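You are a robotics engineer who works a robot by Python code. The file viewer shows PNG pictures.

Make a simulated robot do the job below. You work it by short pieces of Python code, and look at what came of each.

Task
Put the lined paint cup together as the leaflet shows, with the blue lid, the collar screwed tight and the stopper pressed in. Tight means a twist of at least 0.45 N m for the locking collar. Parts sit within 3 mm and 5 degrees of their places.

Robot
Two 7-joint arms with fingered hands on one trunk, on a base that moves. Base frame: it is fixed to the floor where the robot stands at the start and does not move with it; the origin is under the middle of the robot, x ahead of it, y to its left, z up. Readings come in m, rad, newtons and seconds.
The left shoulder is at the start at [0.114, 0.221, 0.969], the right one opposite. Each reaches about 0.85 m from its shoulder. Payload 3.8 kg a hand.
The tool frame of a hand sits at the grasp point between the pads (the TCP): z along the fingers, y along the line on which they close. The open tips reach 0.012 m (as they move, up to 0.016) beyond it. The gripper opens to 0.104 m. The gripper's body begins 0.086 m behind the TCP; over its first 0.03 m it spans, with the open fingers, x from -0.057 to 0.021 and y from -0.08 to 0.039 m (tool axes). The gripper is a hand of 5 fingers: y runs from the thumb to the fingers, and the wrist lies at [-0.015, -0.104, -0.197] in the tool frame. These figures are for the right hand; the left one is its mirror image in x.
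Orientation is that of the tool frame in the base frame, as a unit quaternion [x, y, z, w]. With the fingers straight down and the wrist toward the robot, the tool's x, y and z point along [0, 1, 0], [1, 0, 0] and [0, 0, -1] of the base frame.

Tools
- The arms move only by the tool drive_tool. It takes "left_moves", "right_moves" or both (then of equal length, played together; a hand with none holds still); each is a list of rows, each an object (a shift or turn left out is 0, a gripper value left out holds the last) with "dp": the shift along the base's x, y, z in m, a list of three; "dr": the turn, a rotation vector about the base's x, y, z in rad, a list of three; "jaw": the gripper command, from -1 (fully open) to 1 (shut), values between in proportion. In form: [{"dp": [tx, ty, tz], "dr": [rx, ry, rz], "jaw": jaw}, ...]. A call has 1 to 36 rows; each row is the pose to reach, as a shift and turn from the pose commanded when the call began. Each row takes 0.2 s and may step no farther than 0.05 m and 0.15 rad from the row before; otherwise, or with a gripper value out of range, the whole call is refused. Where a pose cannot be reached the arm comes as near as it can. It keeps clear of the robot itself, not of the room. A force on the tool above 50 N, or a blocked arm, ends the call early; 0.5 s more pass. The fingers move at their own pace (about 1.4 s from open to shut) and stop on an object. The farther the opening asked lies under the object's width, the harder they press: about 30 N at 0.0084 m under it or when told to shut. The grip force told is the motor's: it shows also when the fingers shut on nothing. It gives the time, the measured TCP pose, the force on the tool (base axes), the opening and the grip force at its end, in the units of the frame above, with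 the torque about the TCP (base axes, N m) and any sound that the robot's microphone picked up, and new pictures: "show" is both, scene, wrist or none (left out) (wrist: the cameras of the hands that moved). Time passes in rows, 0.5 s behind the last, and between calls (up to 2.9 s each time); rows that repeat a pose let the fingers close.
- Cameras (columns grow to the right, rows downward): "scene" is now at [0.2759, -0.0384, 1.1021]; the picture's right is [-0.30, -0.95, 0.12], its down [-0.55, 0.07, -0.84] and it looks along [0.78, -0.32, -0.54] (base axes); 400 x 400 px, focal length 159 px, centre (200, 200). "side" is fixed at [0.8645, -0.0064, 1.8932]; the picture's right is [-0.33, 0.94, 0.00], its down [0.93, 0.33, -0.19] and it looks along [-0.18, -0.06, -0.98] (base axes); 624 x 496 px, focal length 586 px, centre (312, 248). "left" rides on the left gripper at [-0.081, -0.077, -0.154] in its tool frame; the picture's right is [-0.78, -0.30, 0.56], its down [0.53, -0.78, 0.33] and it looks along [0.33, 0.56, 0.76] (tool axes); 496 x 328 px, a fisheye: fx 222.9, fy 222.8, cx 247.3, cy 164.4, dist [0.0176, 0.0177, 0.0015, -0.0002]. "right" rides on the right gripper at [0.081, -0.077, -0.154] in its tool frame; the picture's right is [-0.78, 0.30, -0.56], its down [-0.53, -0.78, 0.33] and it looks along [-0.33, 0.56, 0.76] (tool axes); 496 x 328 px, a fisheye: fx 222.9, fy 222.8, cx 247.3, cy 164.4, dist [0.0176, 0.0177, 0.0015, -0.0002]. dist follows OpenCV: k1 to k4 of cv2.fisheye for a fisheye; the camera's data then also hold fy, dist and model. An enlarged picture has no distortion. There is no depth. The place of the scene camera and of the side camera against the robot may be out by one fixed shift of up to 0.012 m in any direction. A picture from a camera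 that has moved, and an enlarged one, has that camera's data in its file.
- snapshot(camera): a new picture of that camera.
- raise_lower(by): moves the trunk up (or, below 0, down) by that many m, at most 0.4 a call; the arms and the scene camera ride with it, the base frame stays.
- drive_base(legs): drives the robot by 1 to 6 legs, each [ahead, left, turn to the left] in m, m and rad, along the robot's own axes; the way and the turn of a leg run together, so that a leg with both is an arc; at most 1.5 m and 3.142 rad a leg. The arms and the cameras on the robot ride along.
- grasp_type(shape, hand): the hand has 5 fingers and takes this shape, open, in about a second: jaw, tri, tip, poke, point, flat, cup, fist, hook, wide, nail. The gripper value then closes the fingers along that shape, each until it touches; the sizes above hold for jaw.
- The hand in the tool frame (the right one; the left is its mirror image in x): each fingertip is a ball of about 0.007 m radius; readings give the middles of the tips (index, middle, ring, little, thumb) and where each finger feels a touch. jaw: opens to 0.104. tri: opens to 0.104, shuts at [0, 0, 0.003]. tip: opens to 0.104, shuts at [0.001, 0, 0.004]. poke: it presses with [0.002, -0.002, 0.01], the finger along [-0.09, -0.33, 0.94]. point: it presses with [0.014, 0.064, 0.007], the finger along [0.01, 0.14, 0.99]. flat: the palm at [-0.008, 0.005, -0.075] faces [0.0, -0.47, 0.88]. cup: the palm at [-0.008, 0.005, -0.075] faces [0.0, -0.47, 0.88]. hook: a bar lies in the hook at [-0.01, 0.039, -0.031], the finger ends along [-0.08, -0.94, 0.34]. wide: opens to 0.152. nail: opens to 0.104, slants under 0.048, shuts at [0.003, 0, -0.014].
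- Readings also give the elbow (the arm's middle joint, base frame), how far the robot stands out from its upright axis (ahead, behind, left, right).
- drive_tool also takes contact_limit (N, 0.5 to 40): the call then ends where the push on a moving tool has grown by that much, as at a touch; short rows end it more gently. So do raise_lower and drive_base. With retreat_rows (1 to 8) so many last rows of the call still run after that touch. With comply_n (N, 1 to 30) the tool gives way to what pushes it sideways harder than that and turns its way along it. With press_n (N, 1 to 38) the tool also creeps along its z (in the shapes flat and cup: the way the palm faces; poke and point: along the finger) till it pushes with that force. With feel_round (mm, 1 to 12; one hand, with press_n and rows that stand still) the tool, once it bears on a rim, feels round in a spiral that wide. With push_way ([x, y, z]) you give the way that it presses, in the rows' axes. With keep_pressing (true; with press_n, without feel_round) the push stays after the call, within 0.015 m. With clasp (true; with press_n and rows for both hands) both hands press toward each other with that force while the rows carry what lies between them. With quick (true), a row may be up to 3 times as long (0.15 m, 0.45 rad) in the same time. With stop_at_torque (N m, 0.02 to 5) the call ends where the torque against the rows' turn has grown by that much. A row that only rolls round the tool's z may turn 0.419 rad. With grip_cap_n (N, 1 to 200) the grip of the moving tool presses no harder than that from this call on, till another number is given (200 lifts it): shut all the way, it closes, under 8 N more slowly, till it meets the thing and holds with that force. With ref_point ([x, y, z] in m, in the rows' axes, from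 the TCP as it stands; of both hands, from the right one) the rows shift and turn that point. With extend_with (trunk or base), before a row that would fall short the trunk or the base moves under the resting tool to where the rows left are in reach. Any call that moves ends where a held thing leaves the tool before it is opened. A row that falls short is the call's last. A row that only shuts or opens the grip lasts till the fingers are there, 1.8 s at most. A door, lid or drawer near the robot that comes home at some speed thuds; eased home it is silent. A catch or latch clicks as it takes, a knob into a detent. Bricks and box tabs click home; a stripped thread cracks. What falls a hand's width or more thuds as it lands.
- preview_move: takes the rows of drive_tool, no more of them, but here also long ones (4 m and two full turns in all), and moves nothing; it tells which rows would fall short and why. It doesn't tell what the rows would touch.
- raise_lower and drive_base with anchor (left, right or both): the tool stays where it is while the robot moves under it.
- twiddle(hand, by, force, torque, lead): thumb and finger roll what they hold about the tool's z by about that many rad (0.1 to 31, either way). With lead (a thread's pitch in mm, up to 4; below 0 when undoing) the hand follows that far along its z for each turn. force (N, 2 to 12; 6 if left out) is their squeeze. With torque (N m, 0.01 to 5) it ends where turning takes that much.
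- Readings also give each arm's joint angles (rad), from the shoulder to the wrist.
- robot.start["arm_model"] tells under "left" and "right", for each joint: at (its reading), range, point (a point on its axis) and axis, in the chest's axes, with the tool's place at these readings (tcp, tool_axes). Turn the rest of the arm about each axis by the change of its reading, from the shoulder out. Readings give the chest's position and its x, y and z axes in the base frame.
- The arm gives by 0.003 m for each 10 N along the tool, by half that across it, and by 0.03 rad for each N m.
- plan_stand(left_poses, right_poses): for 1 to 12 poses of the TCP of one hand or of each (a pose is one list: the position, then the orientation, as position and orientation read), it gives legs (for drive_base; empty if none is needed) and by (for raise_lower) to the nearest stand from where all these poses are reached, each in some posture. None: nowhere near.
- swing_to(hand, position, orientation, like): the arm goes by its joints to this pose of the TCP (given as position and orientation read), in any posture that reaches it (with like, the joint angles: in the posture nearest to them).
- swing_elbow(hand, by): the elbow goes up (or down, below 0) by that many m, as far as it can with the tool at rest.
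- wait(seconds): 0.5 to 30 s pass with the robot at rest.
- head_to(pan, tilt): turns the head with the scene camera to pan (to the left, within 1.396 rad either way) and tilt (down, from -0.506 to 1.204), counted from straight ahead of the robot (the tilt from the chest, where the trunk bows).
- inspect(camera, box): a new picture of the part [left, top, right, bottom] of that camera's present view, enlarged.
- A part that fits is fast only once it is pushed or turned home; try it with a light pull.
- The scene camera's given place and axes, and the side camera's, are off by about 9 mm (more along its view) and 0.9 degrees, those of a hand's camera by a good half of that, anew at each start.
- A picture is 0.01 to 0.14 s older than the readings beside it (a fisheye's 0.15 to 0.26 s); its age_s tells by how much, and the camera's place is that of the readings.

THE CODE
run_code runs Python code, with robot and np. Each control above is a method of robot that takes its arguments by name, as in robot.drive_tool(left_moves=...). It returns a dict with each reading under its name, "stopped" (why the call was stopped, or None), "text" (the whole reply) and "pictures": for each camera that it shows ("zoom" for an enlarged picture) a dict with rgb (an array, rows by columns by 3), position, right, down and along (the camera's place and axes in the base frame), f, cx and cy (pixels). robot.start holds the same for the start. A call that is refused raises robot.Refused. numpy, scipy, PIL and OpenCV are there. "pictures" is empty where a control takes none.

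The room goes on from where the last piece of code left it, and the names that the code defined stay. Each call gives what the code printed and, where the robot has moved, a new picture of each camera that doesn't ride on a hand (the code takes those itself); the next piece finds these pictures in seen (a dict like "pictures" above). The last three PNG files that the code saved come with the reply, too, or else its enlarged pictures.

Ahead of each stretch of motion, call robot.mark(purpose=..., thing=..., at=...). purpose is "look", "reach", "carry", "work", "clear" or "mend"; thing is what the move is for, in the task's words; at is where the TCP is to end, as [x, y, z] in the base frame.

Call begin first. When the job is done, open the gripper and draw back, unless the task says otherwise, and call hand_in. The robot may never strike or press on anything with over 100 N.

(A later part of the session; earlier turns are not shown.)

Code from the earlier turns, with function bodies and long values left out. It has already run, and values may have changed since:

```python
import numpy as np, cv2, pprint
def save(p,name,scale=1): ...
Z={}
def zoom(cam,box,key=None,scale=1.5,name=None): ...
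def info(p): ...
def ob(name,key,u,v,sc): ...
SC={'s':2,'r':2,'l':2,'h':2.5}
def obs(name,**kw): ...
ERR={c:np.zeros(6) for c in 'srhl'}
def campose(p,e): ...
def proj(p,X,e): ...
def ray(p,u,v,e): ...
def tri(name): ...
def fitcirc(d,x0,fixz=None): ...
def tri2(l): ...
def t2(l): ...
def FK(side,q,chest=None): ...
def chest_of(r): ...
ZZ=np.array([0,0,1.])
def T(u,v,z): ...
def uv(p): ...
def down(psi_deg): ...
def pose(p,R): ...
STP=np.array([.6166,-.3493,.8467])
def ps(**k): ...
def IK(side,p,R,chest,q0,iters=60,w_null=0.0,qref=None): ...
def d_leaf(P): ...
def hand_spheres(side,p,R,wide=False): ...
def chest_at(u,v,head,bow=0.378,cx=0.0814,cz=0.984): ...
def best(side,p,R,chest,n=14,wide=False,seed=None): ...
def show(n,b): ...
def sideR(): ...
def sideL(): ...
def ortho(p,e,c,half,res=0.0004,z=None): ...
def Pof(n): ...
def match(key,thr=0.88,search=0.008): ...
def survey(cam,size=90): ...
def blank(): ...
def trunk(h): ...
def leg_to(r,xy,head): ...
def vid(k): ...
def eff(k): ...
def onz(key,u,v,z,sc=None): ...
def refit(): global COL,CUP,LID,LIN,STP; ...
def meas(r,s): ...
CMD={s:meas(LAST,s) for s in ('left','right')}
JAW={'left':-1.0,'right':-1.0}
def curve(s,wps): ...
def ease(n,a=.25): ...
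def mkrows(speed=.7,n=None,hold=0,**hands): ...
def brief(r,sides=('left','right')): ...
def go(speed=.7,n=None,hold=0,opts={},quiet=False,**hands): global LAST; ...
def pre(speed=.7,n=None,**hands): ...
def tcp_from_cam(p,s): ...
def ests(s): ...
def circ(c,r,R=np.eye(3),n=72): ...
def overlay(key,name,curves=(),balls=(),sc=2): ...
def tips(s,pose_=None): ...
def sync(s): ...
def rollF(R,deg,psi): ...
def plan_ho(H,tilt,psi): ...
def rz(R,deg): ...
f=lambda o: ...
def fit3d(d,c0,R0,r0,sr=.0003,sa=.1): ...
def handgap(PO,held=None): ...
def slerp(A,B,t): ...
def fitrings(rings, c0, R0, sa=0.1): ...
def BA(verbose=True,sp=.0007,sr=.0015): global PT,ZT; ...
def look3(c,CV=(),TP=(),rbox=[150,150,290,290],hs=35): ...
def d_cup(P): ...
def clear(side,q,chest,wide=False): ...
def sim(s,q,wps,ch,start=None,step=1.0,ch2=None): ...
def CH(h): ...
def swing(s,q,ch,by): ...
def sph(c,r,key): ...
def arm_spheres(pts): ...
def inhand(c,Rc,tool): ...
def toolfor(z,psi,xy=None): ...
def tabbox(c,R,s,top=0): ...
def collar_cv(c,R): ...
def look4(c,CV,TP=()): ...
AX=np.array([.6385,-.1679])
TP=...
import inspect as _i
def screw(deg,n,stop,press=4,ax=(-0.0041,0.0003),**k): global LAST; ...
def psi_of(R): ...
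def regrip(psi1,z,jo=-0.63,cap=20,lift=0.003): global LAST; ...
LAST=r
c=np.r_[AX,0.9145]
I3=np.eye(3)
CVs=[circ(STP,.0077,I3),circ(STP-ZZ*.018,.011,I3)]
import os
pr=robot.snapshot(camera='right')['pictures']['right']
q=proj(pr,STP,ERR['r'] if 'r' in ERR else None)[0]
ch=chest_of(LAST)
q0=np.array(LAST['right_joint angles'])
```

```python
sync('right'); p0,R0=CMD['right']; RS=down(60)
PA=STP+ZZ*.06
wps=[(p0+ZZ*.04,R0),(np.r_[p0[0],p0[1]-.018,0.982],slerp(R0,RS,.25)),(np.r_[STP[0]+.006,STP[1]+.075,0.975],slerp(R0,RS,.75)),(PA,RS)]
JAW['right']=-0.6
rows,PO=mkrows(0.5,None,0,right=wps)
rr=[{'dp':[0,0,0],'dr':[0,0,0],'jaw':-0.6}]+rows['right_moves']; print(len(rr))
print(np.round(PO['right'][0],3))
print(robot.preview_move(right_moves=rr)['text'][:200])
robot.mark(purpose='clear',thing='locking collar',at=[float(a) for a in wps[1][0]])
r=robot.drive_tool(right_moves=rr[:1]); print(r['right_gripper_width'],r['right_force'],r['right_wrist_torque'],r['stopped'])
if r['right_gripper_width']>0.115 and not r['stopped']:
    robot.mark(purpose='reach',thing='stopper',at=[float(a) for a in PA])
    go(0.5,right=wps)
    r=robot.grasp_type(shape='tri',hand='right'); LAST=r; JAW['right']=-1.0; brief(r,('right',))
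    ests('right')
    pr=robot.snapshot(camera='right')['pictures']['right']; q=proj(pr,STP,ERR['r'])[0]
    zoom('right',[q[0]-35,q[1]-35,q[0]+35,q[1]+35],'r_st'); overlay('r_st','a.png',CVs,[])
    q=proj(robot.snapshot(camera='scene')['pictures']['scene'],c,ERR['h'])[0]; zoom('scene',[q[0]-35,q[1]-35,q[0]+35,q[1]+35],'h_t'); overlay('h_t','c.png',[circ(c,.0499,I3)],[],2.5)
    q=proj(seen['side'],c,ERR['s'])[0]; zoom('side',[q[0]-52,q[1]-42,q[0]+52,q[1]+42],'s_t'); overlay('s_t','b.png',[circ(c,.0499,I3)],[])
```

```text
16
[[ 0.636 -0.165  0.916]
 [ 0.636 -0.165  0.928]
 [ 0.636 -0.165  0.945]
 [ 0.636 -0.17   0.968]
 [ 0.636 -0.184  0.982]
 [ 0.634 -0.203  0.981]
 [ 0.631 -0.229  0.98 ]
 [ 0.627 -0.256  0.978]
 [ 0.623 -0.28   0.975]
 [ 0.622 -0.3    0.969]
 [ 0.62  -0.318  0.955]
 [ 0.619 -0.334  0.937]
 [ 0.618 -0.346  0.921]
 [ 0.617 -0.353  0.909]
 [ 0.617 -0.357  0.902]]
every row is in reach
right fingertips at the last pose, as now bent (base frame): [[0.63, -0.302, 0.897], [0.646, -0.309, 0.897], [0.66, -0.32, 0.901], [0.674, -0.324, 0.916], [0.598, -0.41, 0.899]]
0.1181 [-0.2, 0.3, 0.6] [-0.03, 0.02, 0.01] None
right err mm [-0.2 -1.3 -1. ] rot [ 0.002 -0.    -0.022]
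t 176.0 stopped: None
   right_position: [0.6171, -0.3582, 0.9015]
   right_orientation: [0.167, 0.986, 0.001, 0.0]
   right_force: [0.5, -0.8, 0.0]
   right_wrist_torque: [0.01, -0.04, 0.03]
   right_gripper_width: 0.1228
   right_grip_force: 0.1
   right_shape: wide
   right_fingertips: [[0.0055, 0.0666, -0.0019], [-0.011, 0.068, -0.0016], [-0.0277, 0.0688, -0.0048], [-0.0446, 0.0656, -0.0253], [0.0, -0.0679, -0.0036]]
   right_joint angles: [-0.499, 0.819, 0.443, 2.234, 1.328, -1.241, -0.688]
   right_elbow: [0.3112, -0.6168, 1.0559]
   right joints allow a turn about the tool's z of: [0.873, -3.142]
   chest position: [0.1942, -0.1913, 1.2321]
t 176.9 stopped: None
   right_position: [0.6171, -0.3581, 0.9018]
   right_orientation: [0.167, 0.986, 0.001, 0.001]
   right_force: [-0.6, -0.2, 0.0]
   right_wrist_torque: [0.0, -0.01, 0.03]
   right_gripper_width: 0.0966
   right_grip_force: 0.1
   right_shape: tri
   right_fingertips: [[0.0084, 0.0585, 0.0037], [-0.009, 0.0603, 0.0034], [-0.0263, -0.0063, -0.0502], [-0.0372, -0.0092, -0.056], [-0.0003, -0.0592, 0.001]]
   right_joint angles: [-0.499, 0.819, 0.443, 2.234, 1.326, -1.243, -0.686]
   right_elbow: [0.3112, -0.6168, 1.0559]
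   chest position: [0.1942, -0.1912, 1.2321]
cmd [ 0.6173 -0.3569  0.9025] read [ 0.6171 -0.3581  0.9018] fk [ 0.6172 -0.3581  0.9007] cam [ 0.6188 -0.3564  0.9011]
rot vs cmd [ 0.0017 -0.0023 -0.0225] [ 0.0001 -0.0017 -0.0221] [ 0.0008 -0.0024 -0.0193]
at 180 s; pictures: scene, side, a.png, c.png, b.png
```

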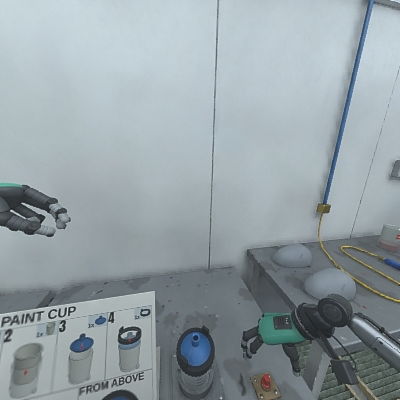

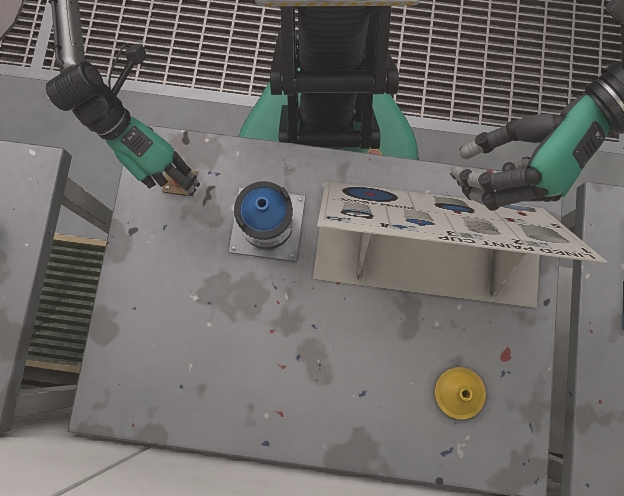

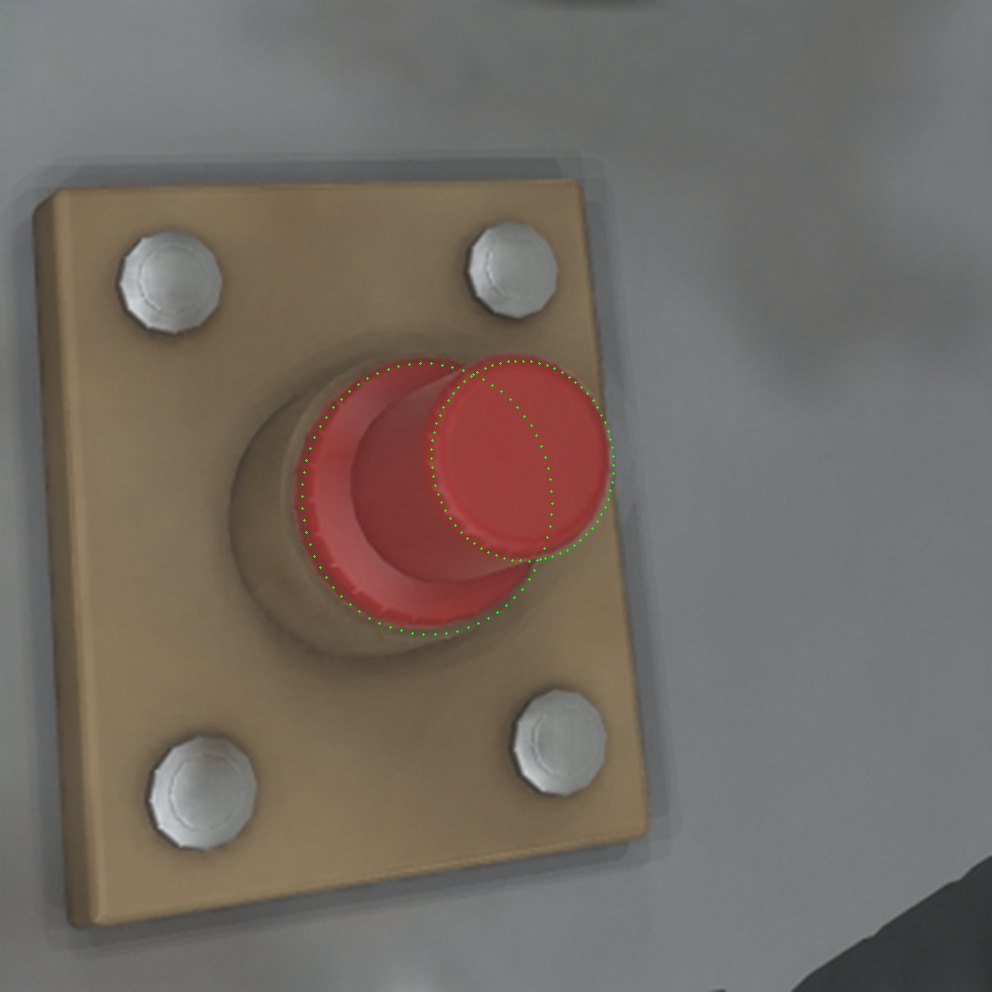

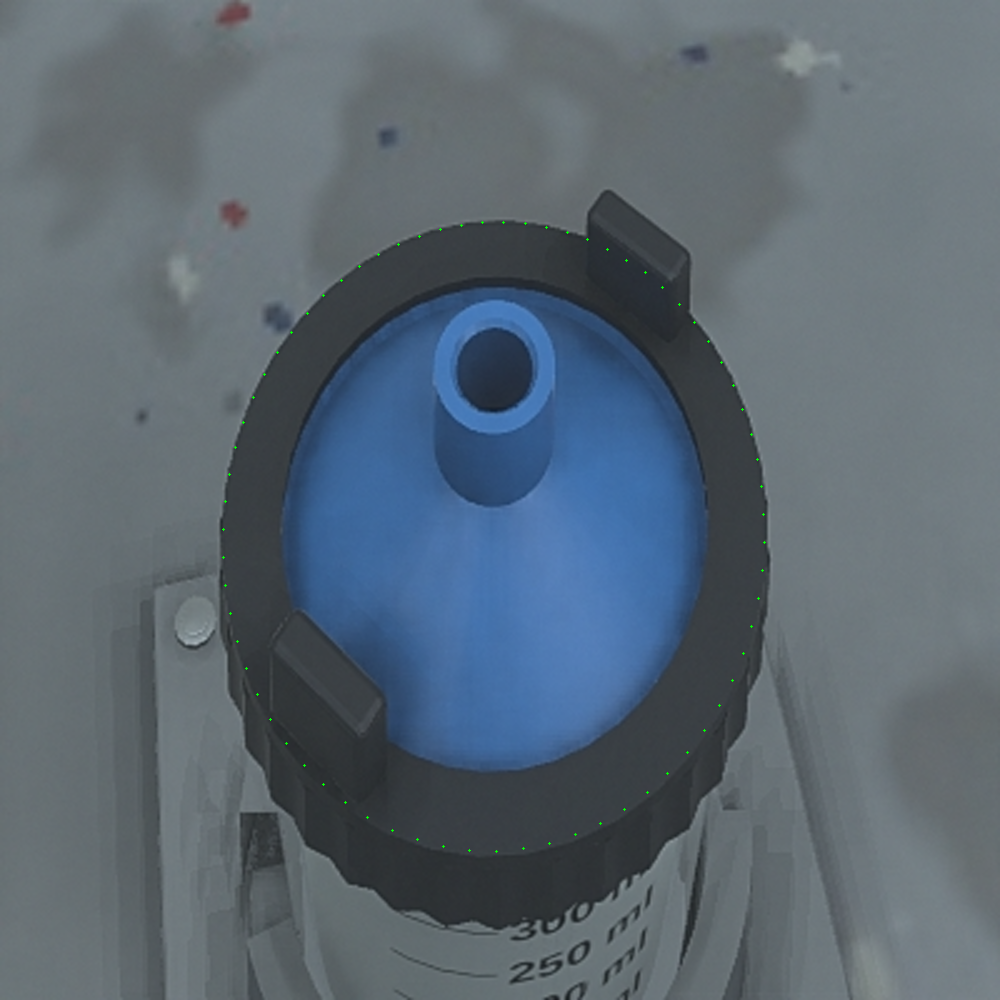

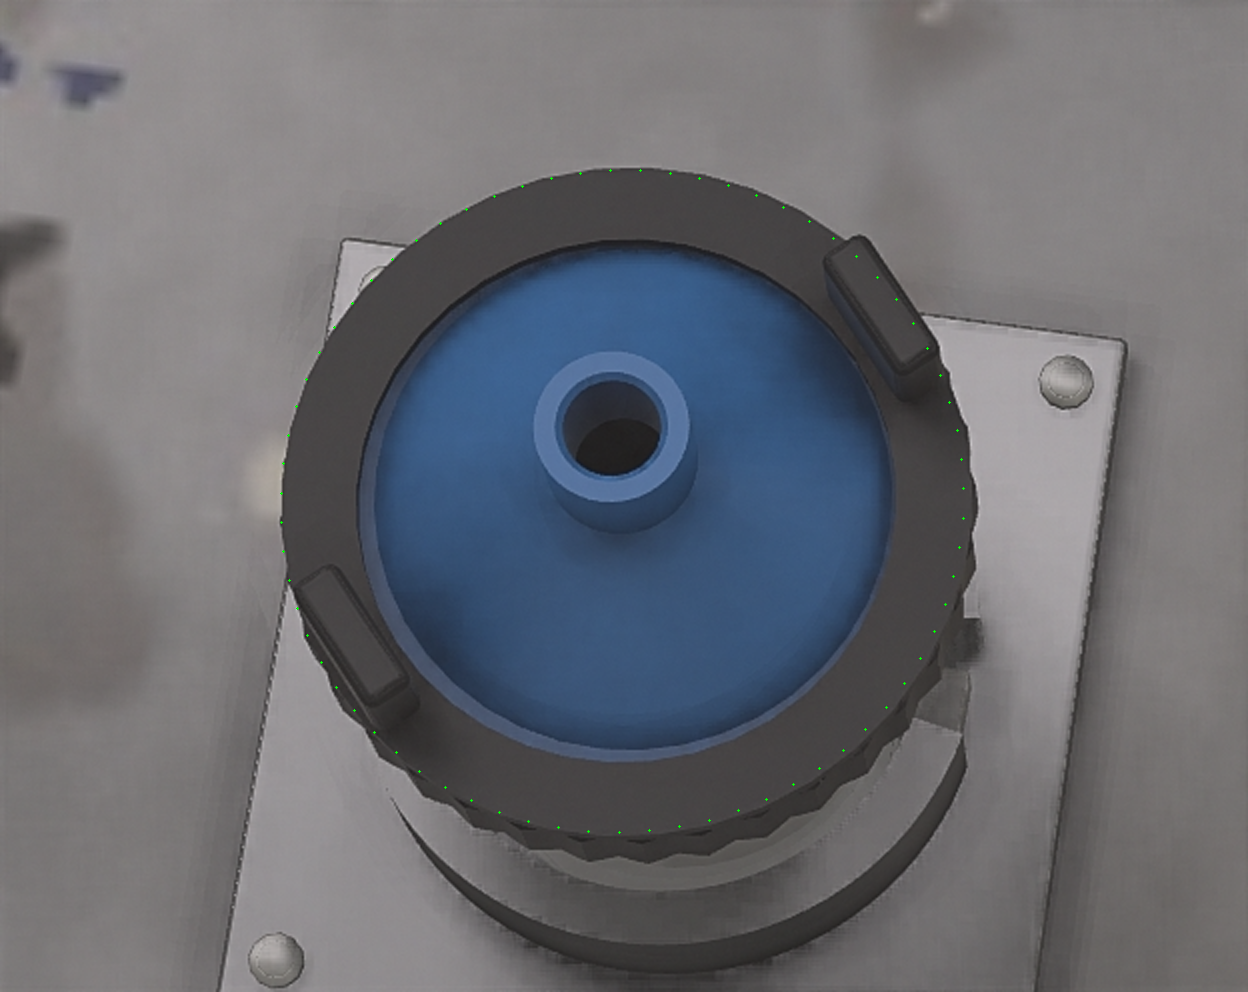

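```python
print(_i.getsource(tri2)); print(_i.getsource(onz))
Z['h_sp']=Z['h_t']; Z['s_sp']=Z['s_t']
sync('right'); RS=down(psi_of(CMD['right'][1]))
PG=np.r_[STP[0]-0.0002,STP[1]+0.0002,0.8378]
robot.mark(purpose='reach',thing='stopper',at=[float(a) for a in PG])
go(0.25,hold=1,right=[(PG+ZZ*.02,RS,0.3),(PG,RS,0.35)])
cp=ests('right')
pr=robot.snapshot(camera='right')['pictures']['right']; q=proj(pr,STP-ZZ*.01,ERR['r'])[0]
TP=tips('right',(cp,RS))[[0,1,4]]
zoom('right',[q[0]-45,q[1]-45,q[0]+45,q[1]+45],'r_st'); overlay('r_st','a.png',CVs,TP)
q=proj(robot.snapshot(camera='scene')['pictures']['scene'],STP,ERR['h'])[0]
zoom('scene',[q[0]-20,min(q[1]-18,360),q[0]+20,min(q[1]+22,400)],'h_st'); overlay('h_st','c.png',CVs,TP,2.5)
```

```text
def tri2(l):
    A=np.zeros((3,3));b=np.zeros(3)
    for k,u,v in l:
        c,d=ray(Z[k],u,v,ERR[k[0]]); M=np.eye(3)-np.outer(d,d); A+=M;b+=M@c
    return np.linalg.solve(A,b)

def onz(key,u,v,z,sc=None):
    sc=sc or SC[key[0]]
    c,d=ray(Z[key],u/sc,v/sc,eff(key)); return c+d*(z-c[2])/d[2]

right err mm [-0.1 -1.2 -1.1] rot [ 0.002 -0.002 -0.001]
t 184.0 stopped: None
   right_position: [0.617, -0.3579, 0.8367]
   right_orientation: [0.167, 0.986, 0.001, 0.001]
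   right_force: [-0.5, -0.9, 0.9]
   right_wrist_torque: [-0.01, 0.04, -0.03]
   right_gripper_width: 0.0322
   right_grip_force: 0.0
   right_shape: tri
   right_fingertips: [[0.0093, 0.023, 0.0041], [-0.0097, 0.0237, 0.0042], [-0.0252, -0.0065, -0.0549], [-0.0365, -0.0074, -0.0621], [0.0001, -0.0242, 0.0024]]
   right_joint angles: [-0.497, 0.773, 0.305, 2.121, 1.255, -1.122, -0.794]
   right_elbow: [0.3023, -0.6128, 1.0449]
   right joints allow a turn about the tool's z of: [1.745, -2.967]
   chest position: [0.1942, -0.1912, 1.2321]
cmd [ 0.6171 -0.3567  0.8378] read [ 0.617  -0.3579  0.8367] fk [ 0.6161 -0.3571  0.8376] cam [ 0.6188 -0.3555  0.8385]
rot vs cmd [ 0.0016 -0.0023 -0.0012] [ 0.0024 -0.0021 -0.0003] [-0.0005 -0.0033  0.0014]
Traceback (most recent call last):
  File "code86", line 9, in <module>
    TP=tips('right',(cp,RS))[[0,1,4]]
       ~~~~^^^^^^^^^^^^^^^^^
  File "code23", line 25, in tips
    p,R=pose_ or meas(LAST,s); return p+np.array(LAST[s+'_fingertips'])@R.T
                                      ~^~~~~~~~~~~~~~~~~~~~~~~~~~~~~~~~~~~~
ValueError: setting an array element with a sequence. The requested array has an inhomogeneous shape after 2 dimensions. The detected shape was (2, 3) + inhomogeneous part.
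at 184 s; pictures: scene, side
```

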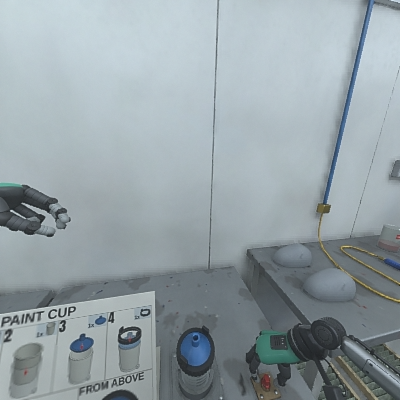

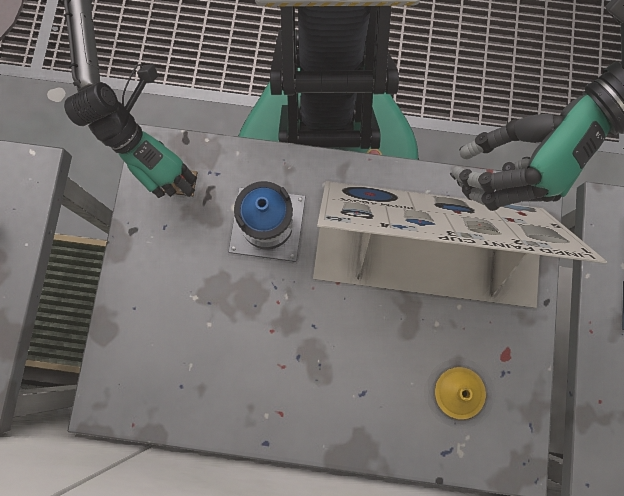

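```python
TP=tips('right',cp)[[0,1,4]]
zoom('right',[q[0]-45,q[1]-45,q[0]+45,q[1]+45],'r_st'); overlay('r_st','a.png',CVs,TP)
q=proj(robot.snapshot(camera='scene')['pictures']['scene'],STP,ERR['h'])[0]
zoom('scene',[q[0]-20,min(q[1]-18,360),q[0]+20,min(q[1]+22,400)],'h_st'); overlay('h_st','c.png',CVs,TP,2.5)
print(SC)
SP=tri2([('h_sp',494/2.5,366/2.5),('s_sp',612/2,427/2)]); print('spout',SP, onz('h_sp',494,366,.9505,2.5), onz('s_sp',612,427,.9505,2))
```

```text
{'s': 2, 'r': 2, 'l': 2, 'h': 2.5}
spout [ 0.6372 -0.1672  0.9502] [ 0.6371 -0.1675  0.9505] [ 0.6372 -0.1668  0.9505]
at 184 s; pictures: a.png, c.png
```

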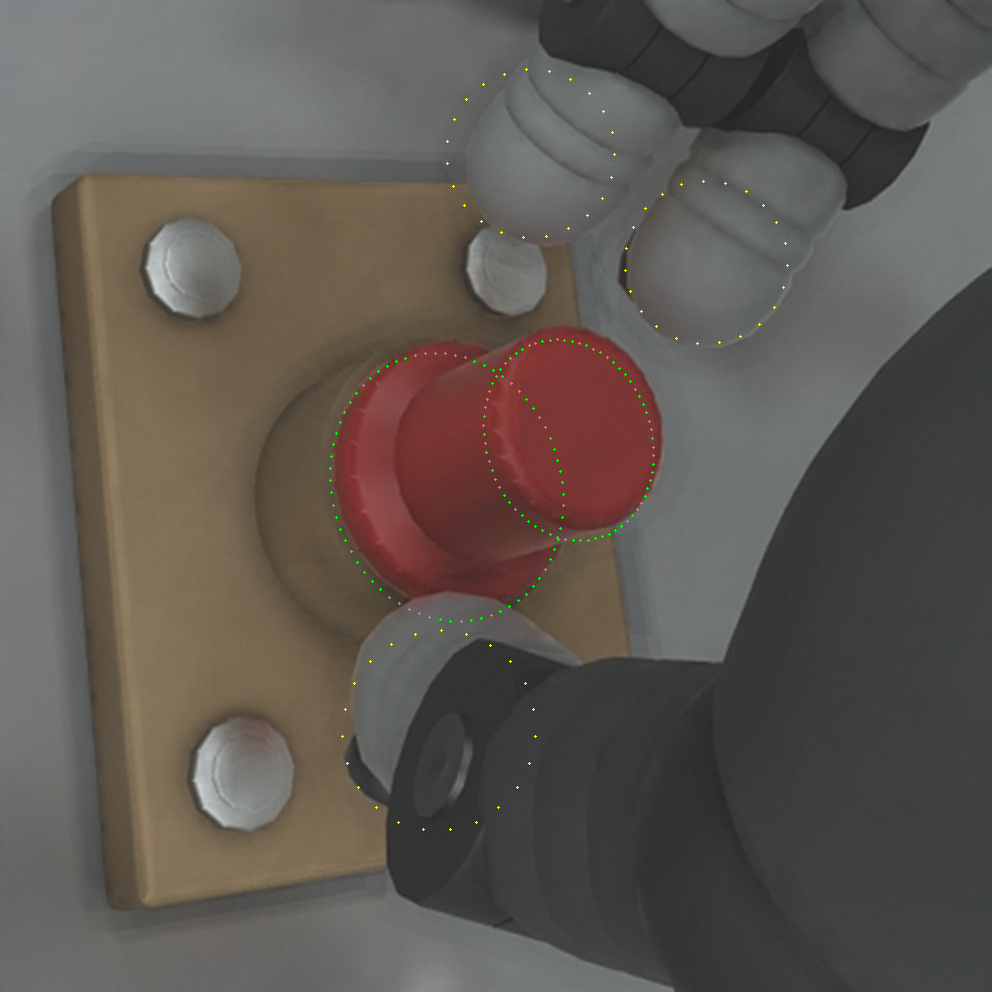

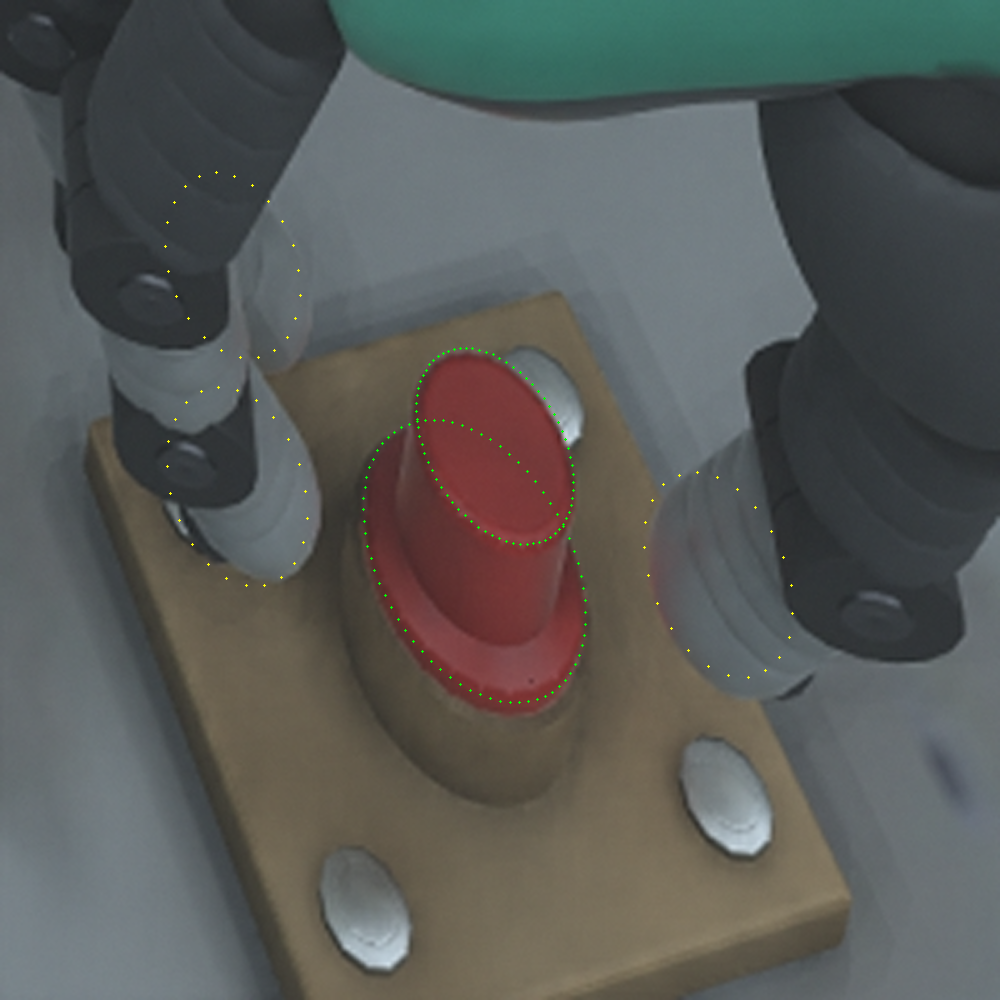

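```python
r=robot.drive_tool(right_moves=[{'dp':[0,0,0],'dr':[0,0,0],'jaw':1.0}],grip_cap_n=14); LAST=r; JAW['right']=1.0
brief(r,('right',)); cp=ests('right')
def lookst(top,CV,hs=20):
    pr=robot.snapshot(camera='right')['pictures']['right']; q=proj(pr,top-ZZ*.015,ERR['r'])[0]
    zoom('right',[q[0]-45,q[1]-45,q[0]+45,q[1]+45],'r_st'); overlay('r_st','a.png',CV,[])
    q=proj(robot.snapshot(camera='scene')['pictures']['scene'],top-ZZ*.015,ERR['h'])[0]
    y1=min(q[1]+hs,400); zoom('scene',[q[0]-hs,y1-2*hs,q[0]+hs,y1],'h_st'); overlay('h_st','c.png',CV,[],2.5)
lookst(STP,CVs)
```

```text
t 186.0 stopped: None
   right_position: [0.6171, -0.3579, 0.8365]
   right_orientation: [0.167, 0.986, 0.001, 0.001]
   right_force: [1.1, 0.6, 0.4]
   right_mean force: [-0.22, -0.08, 0.21]
   right_wrist_torque: [-0.01, -0.01, 0.01]
   right_gripper_width: 0.0064
   right_grip_force: 14.2
   right_shape: tri
   right_fingertips: [[0.0079, 0.0114, 0.0044], [-0.0091, 0.01, 0.0046], [-0.0255, -0.0065, -0.0613], [-0.0355, -0.0081, -0.0665], [0.0012, -0.0121, 0.0031]]
   right_touch: [[0.0058, 0.0076, 0.004], [-0.0047, 0.0069, 0.0053], -, -, [-0.0001, -0.0069, 0.0027]]
   right_joint angles: [-0.497, 0.773, 0.305, 2.119, 1.255, -1.122, -0.794]
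   right_elbow: [0.3023, -0.6128, 1.0449]
   right joints allow a turn about the tool's z of: [1.745, -2.967]
   chest position: [0.1941, -0.1912, 1.2321]
cmd [ 0.6171 -0.3567  0.8378] read [ 0.6171 -0.3579  0.8365] fk [ 0.6162 -0.3577  0.8371] cam [ 0.6188 -0.3555  0.8383]
rot vs cmd [ 0.0016 -0.0023 -0.0012] [ 0.0017 -0.001  -0.0018] [-0.0006 -0.0031  0.0015]
at 186 s; pictures: scene, side, a.png, c.png
```

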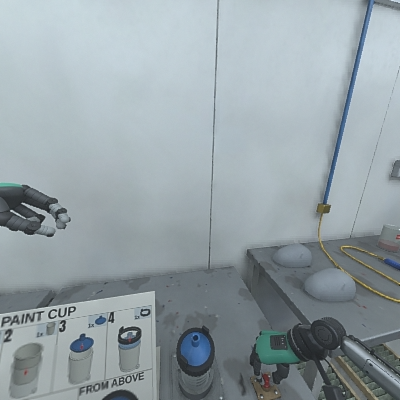

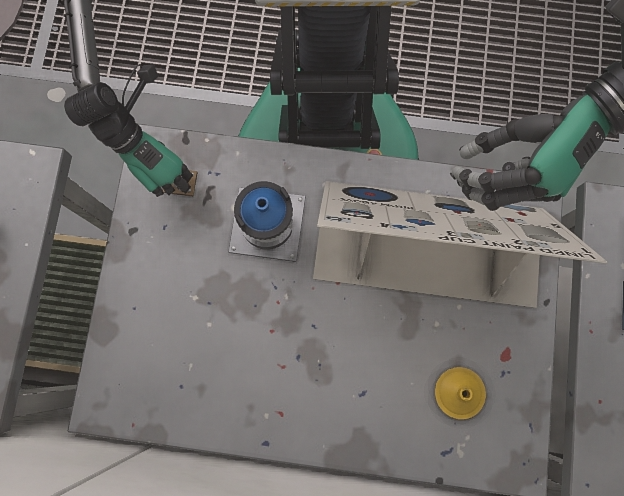

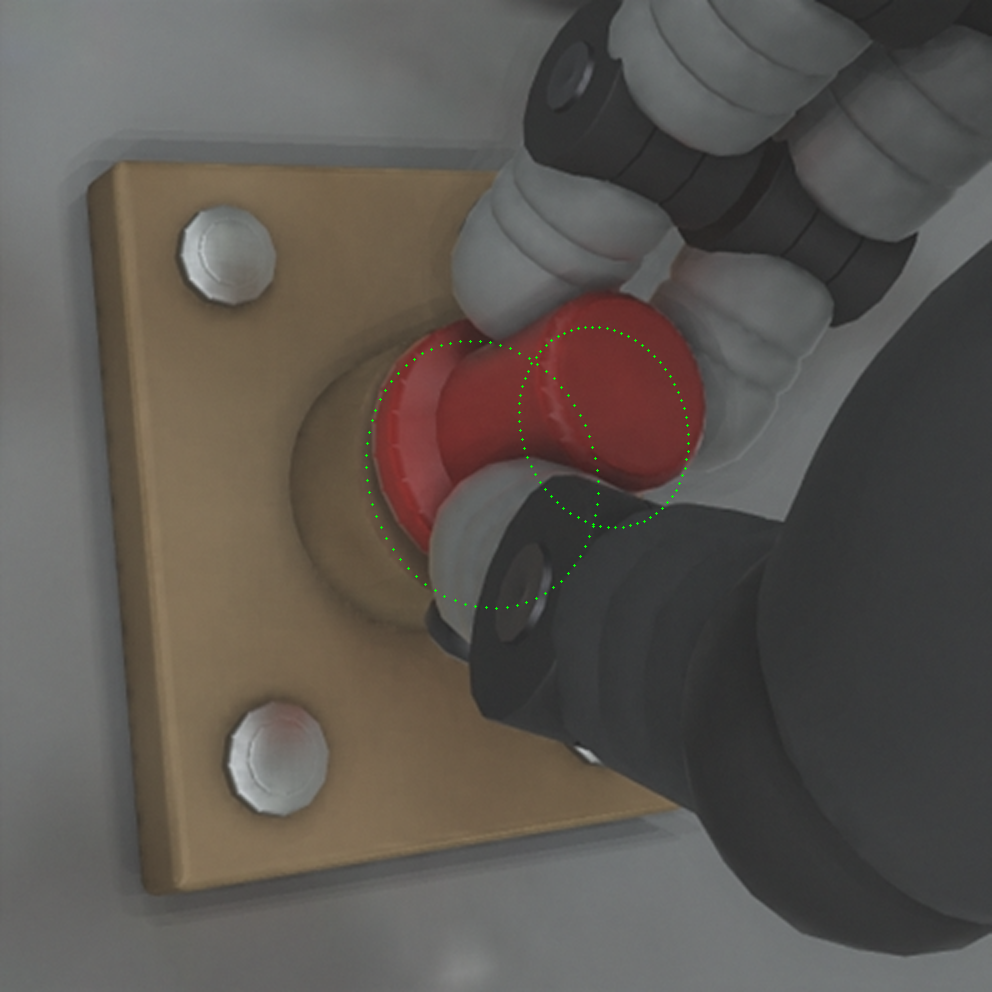

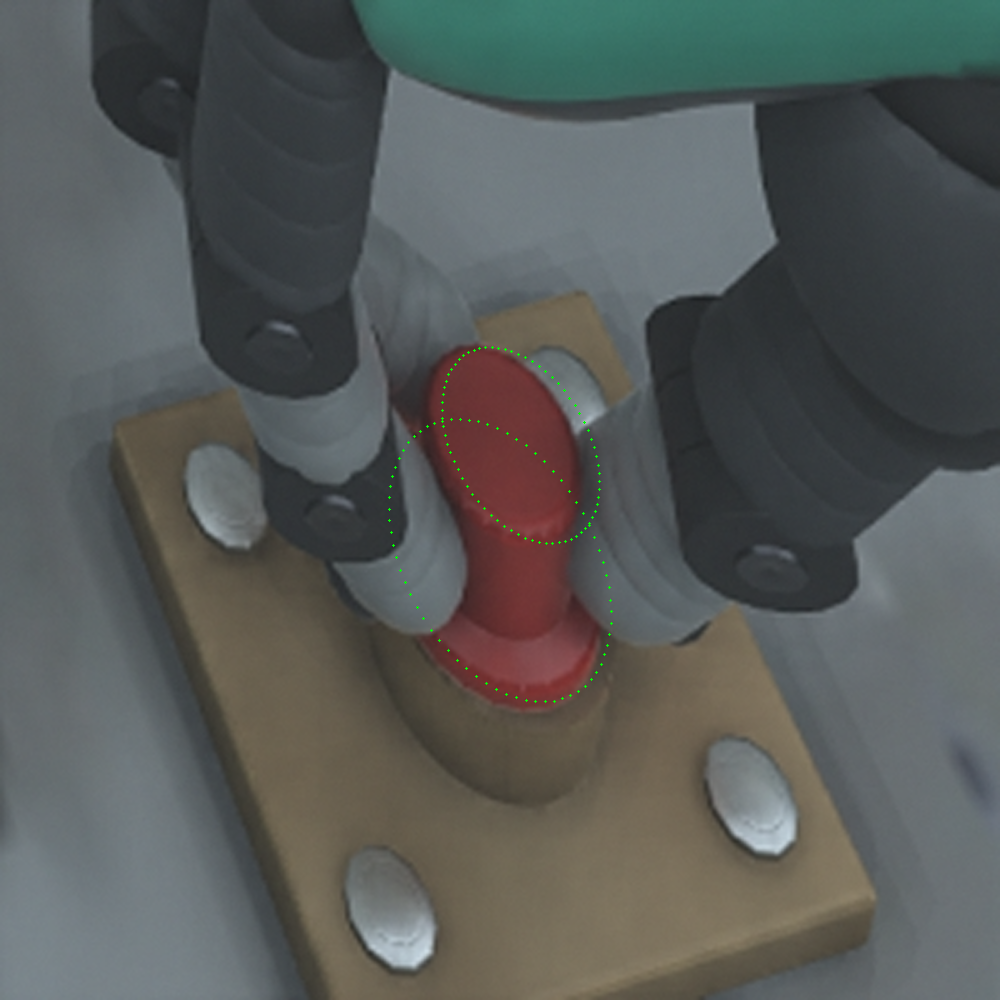

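```python
p0=CMD['right'][0]
PH=np.r_[SP[0],SP[1]+0.0005,0.993]
robot.mark(purpose='carry',thing='stopper',at=[float(a) for a in PH])
wps=[(p0+ZZ*.02,RS),(p0+ZZ*.05+np.array([0,.003,0]),RS),(np.r_[p0[0]+.006,p0[1]+.06,0.975],RS),(np.r_[PH[0]-.003,PH[1]-.04,1.003],RS),(PH,RS)]
rows,PO=mkrows(0.36,None,1,right=wps); print(len(rows['right_moves'])); print(np.round(PO['right'][0],3)[[0,1,2,3,4,5,-6,-5,-4,-3,-2,-1]])
go(0.36,hold=1,right=wps)
cp=ests('right')
top=cp[0]-ZZ*(-0.0045)
lookst(top,[circ(SP,.011,I3),circ(SP,.007,I3)],hs=22)
q=proj(seen['side'],SP,ERR['s'])[0]; zoom('side',[q[0]-36,q[1]-34,q[0]+36,q[1]+24],'s_t',2,'b.png')
```

```text
22
[[ 0.617 -0.357  0.842]
 [ 0.617 -0.357  0.849]
 [ 0.617 -0.357  0.859]
 [ 0.617 -0.356  0.871]
 [ 0.617 -0.354  0.886]
 [ 0.617 -0.35   0.903]
 [ 0.633 -0.214  1.003]
 [ 0.635 -0.199  1.003]
 [ 0.636 -0.187  1.   ]
 [ 0.637 -0.177  0.997]
 [ 0.637 -0.171  0.995]
 [ 0.637 -0.167  0.993]]
right err mm [0.4 1.5 1.2] rot [ 0.002 -0.002 -0.001]
t 190.7 stopped: None
   right_position: [0.6376, -0.1652, 0.9942]
   right_orientation: [0.167, 0.986, 0.001, 0.001]
   right_force: [0.3, -0.7, 0.5]
   right_wrist_torque: [0.02, 0.02, -0.01]
   right_gripper_width: 0.0061
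   right_grip_force: 9.6
   right_shape: tri
   right_fingertips: [[0.0089, 0.0112, 0.004], [-0.0088, 0.0076, 0.0041], [-0.0252, -0.0048, -0.0659], [-0.0369, -0.0056, -0.0717], [0.0007, -0.0122, 0.0026]]
   right_touch: [[0.0059, 0.0073, 0.0041], [-0.0053, 0.0055, 0.0033], -, -, [-0.0003, -0.0057, 0.0032]]
   right_joint angles: [0.501, 0.824, -0.429, 2.218, 1.089, -1.398, -0.028]
   right_elbow: [0.4875, -0.5385, 1.0526]
   right joints allow a turn about the tool's z of: [1.222, -3.316]
   chest position: [0.1942, -0.1912, 1.2321]
cmd [ 0.6372 -0.1667  0.993 ] read [ 0.6376 -0.1652  0.9942] fk [ 0.6367 -0.1658  0.994 ] cam [ 0.6372 -0.1652  0.9936]
rot vs cmd [ 0.0016 -0.0023 -0.0012] [ 0.002  -0.0031 -0.0015] [ 0.0011 -0.003   0.0008]
at 191 s; pictures: scene, side, a.png, c.png, b.png
```

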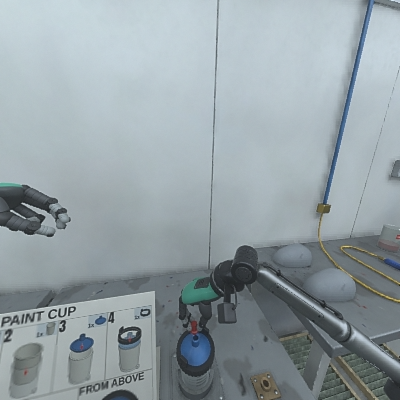

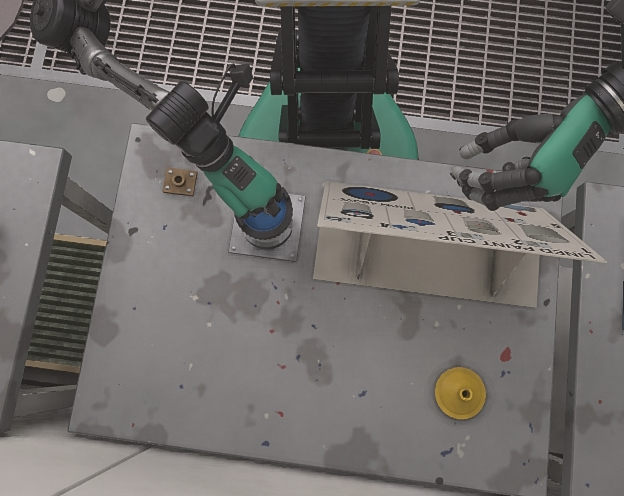

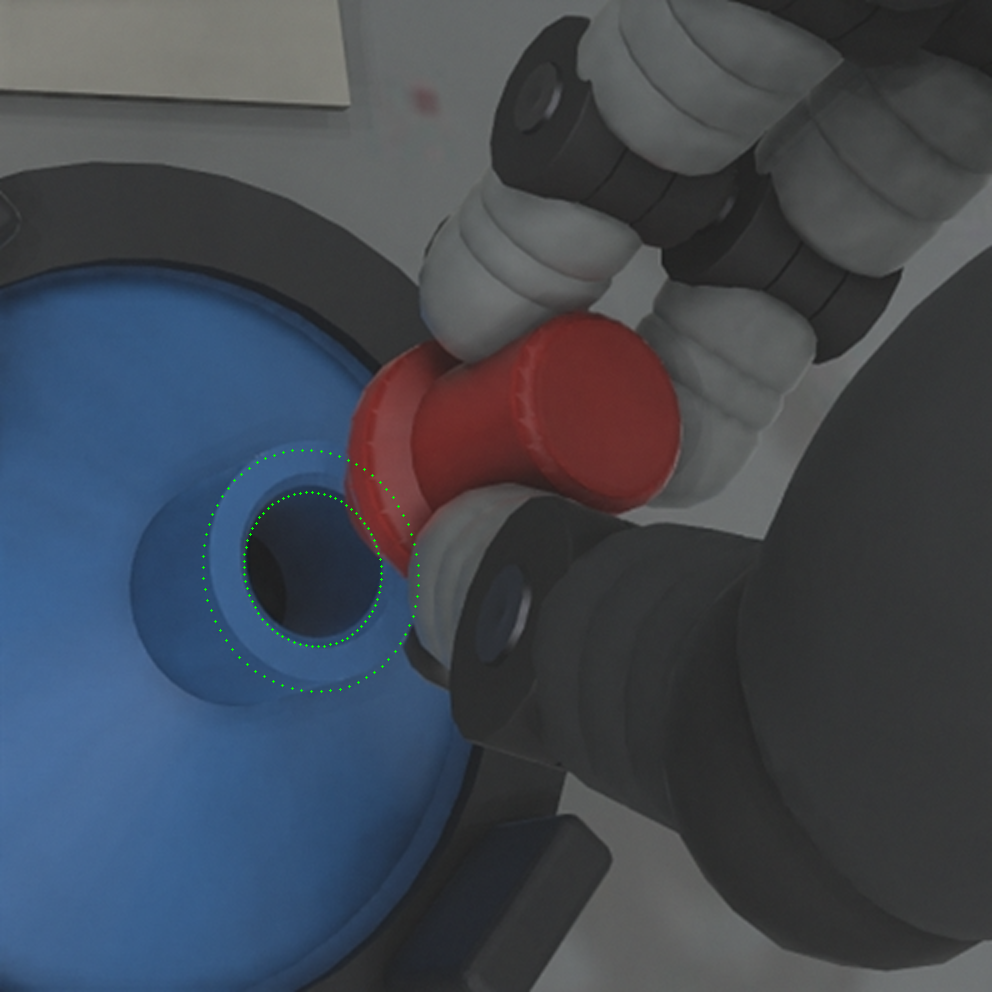

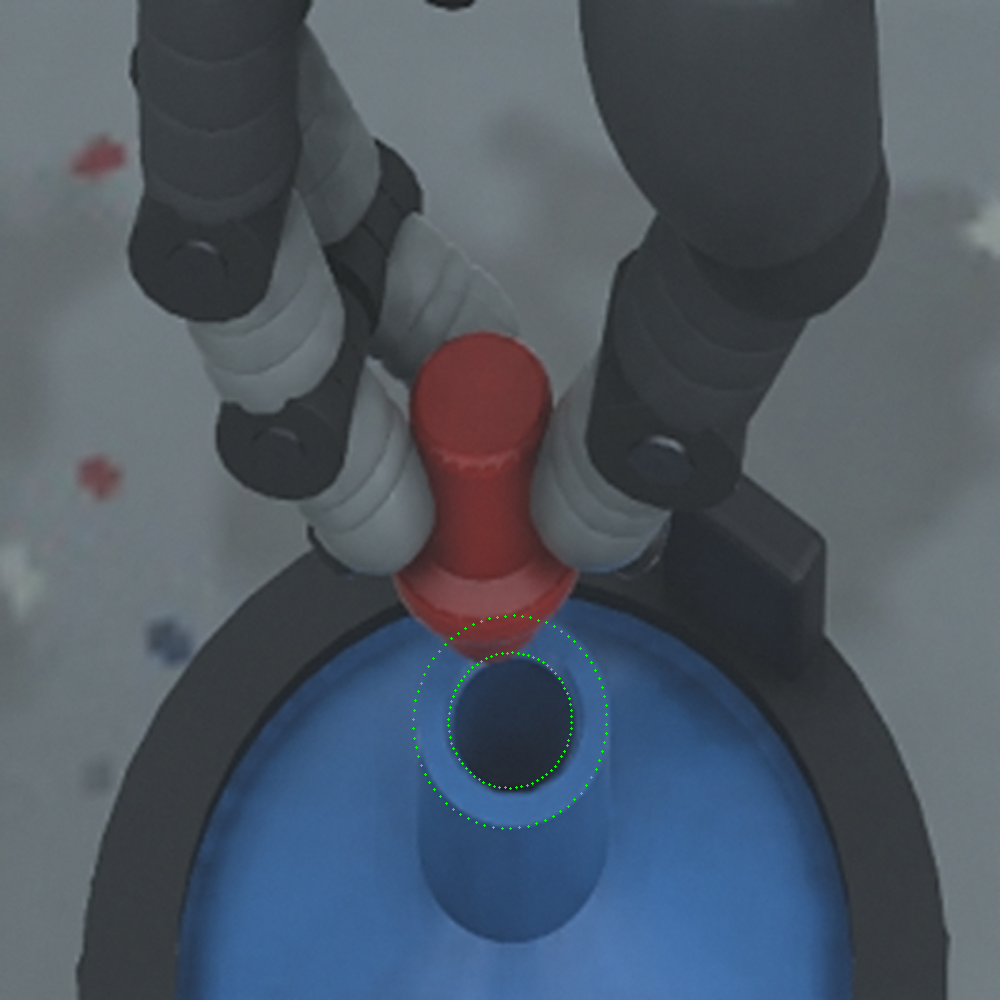

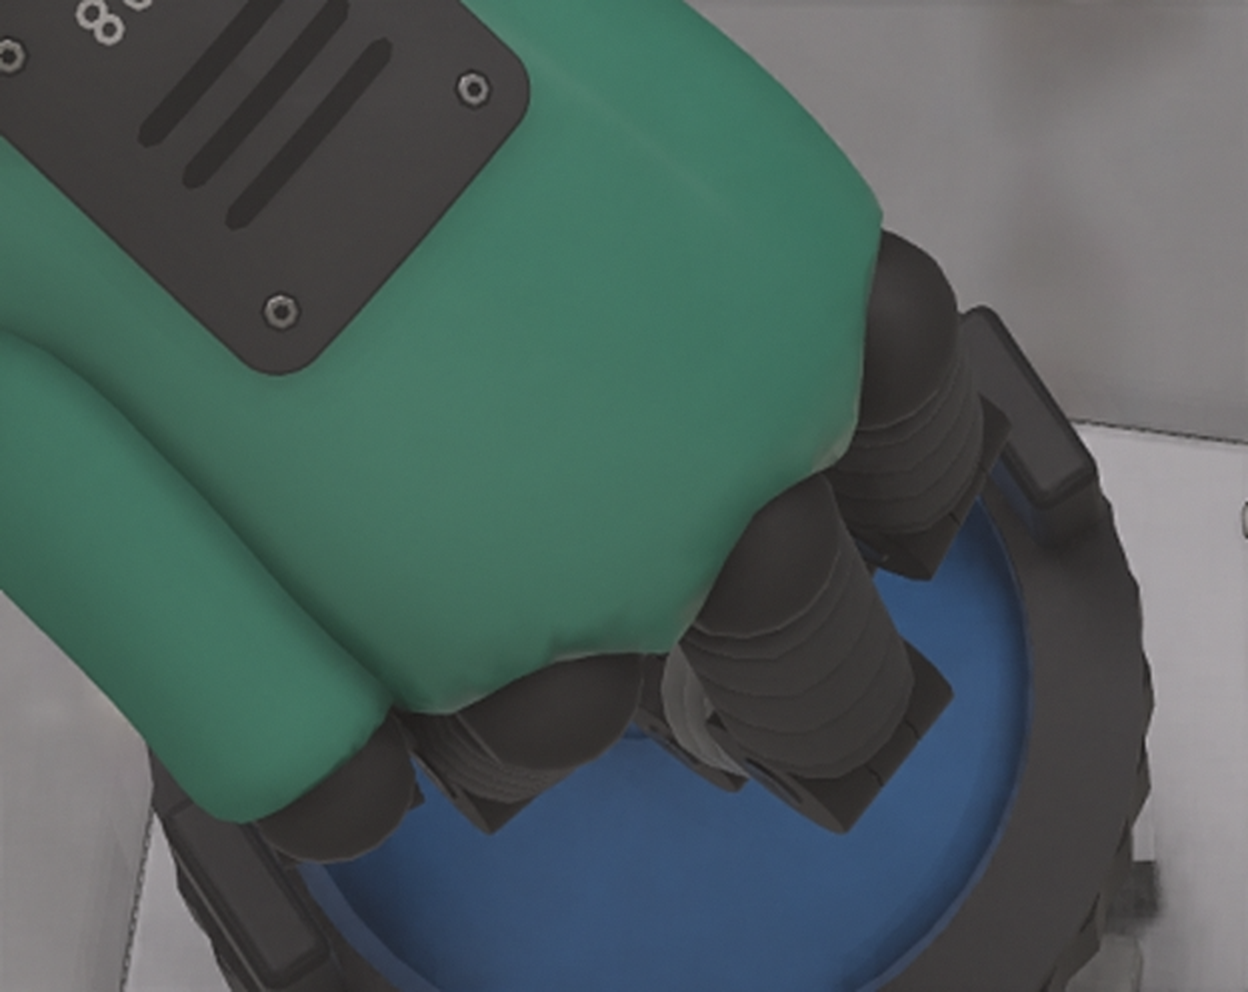

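```python
mid=top-ZZ*.018
pr=robot.snapshot(camera='right')['pictures']['right']; q=proj(pr,mid,ERR['r'])[0]
zoom('right',[q[0]-30,q[1]-30,q[0]+30,q[1]+30],'r_a',2,'a.png')
q=proj(robot.snapshot(camera='scene')['pictures']['scene'],mid-ZZ*.008,ERR['h'])[0]
zoom('scene',[q[0]-13,q[1]-13,q[0]+13,q[1]+13],'h_a',2.5,'c.png')
pl=robot.snapshot(camera='left')['pictures']['left']; q=proj(pl,mid,ERR['l'])[0]; print(q)
try: zoom('left',[q[0]-20,q[1]-20,q[0]+20,q[1]+20],'l_a',2,'b.png')
except Exception as e: print(e); save(pl,'b.png',2)
```

```text
[319.7036 253.0784]
at 191 s; pictures: a.png, c.png, b.png
```

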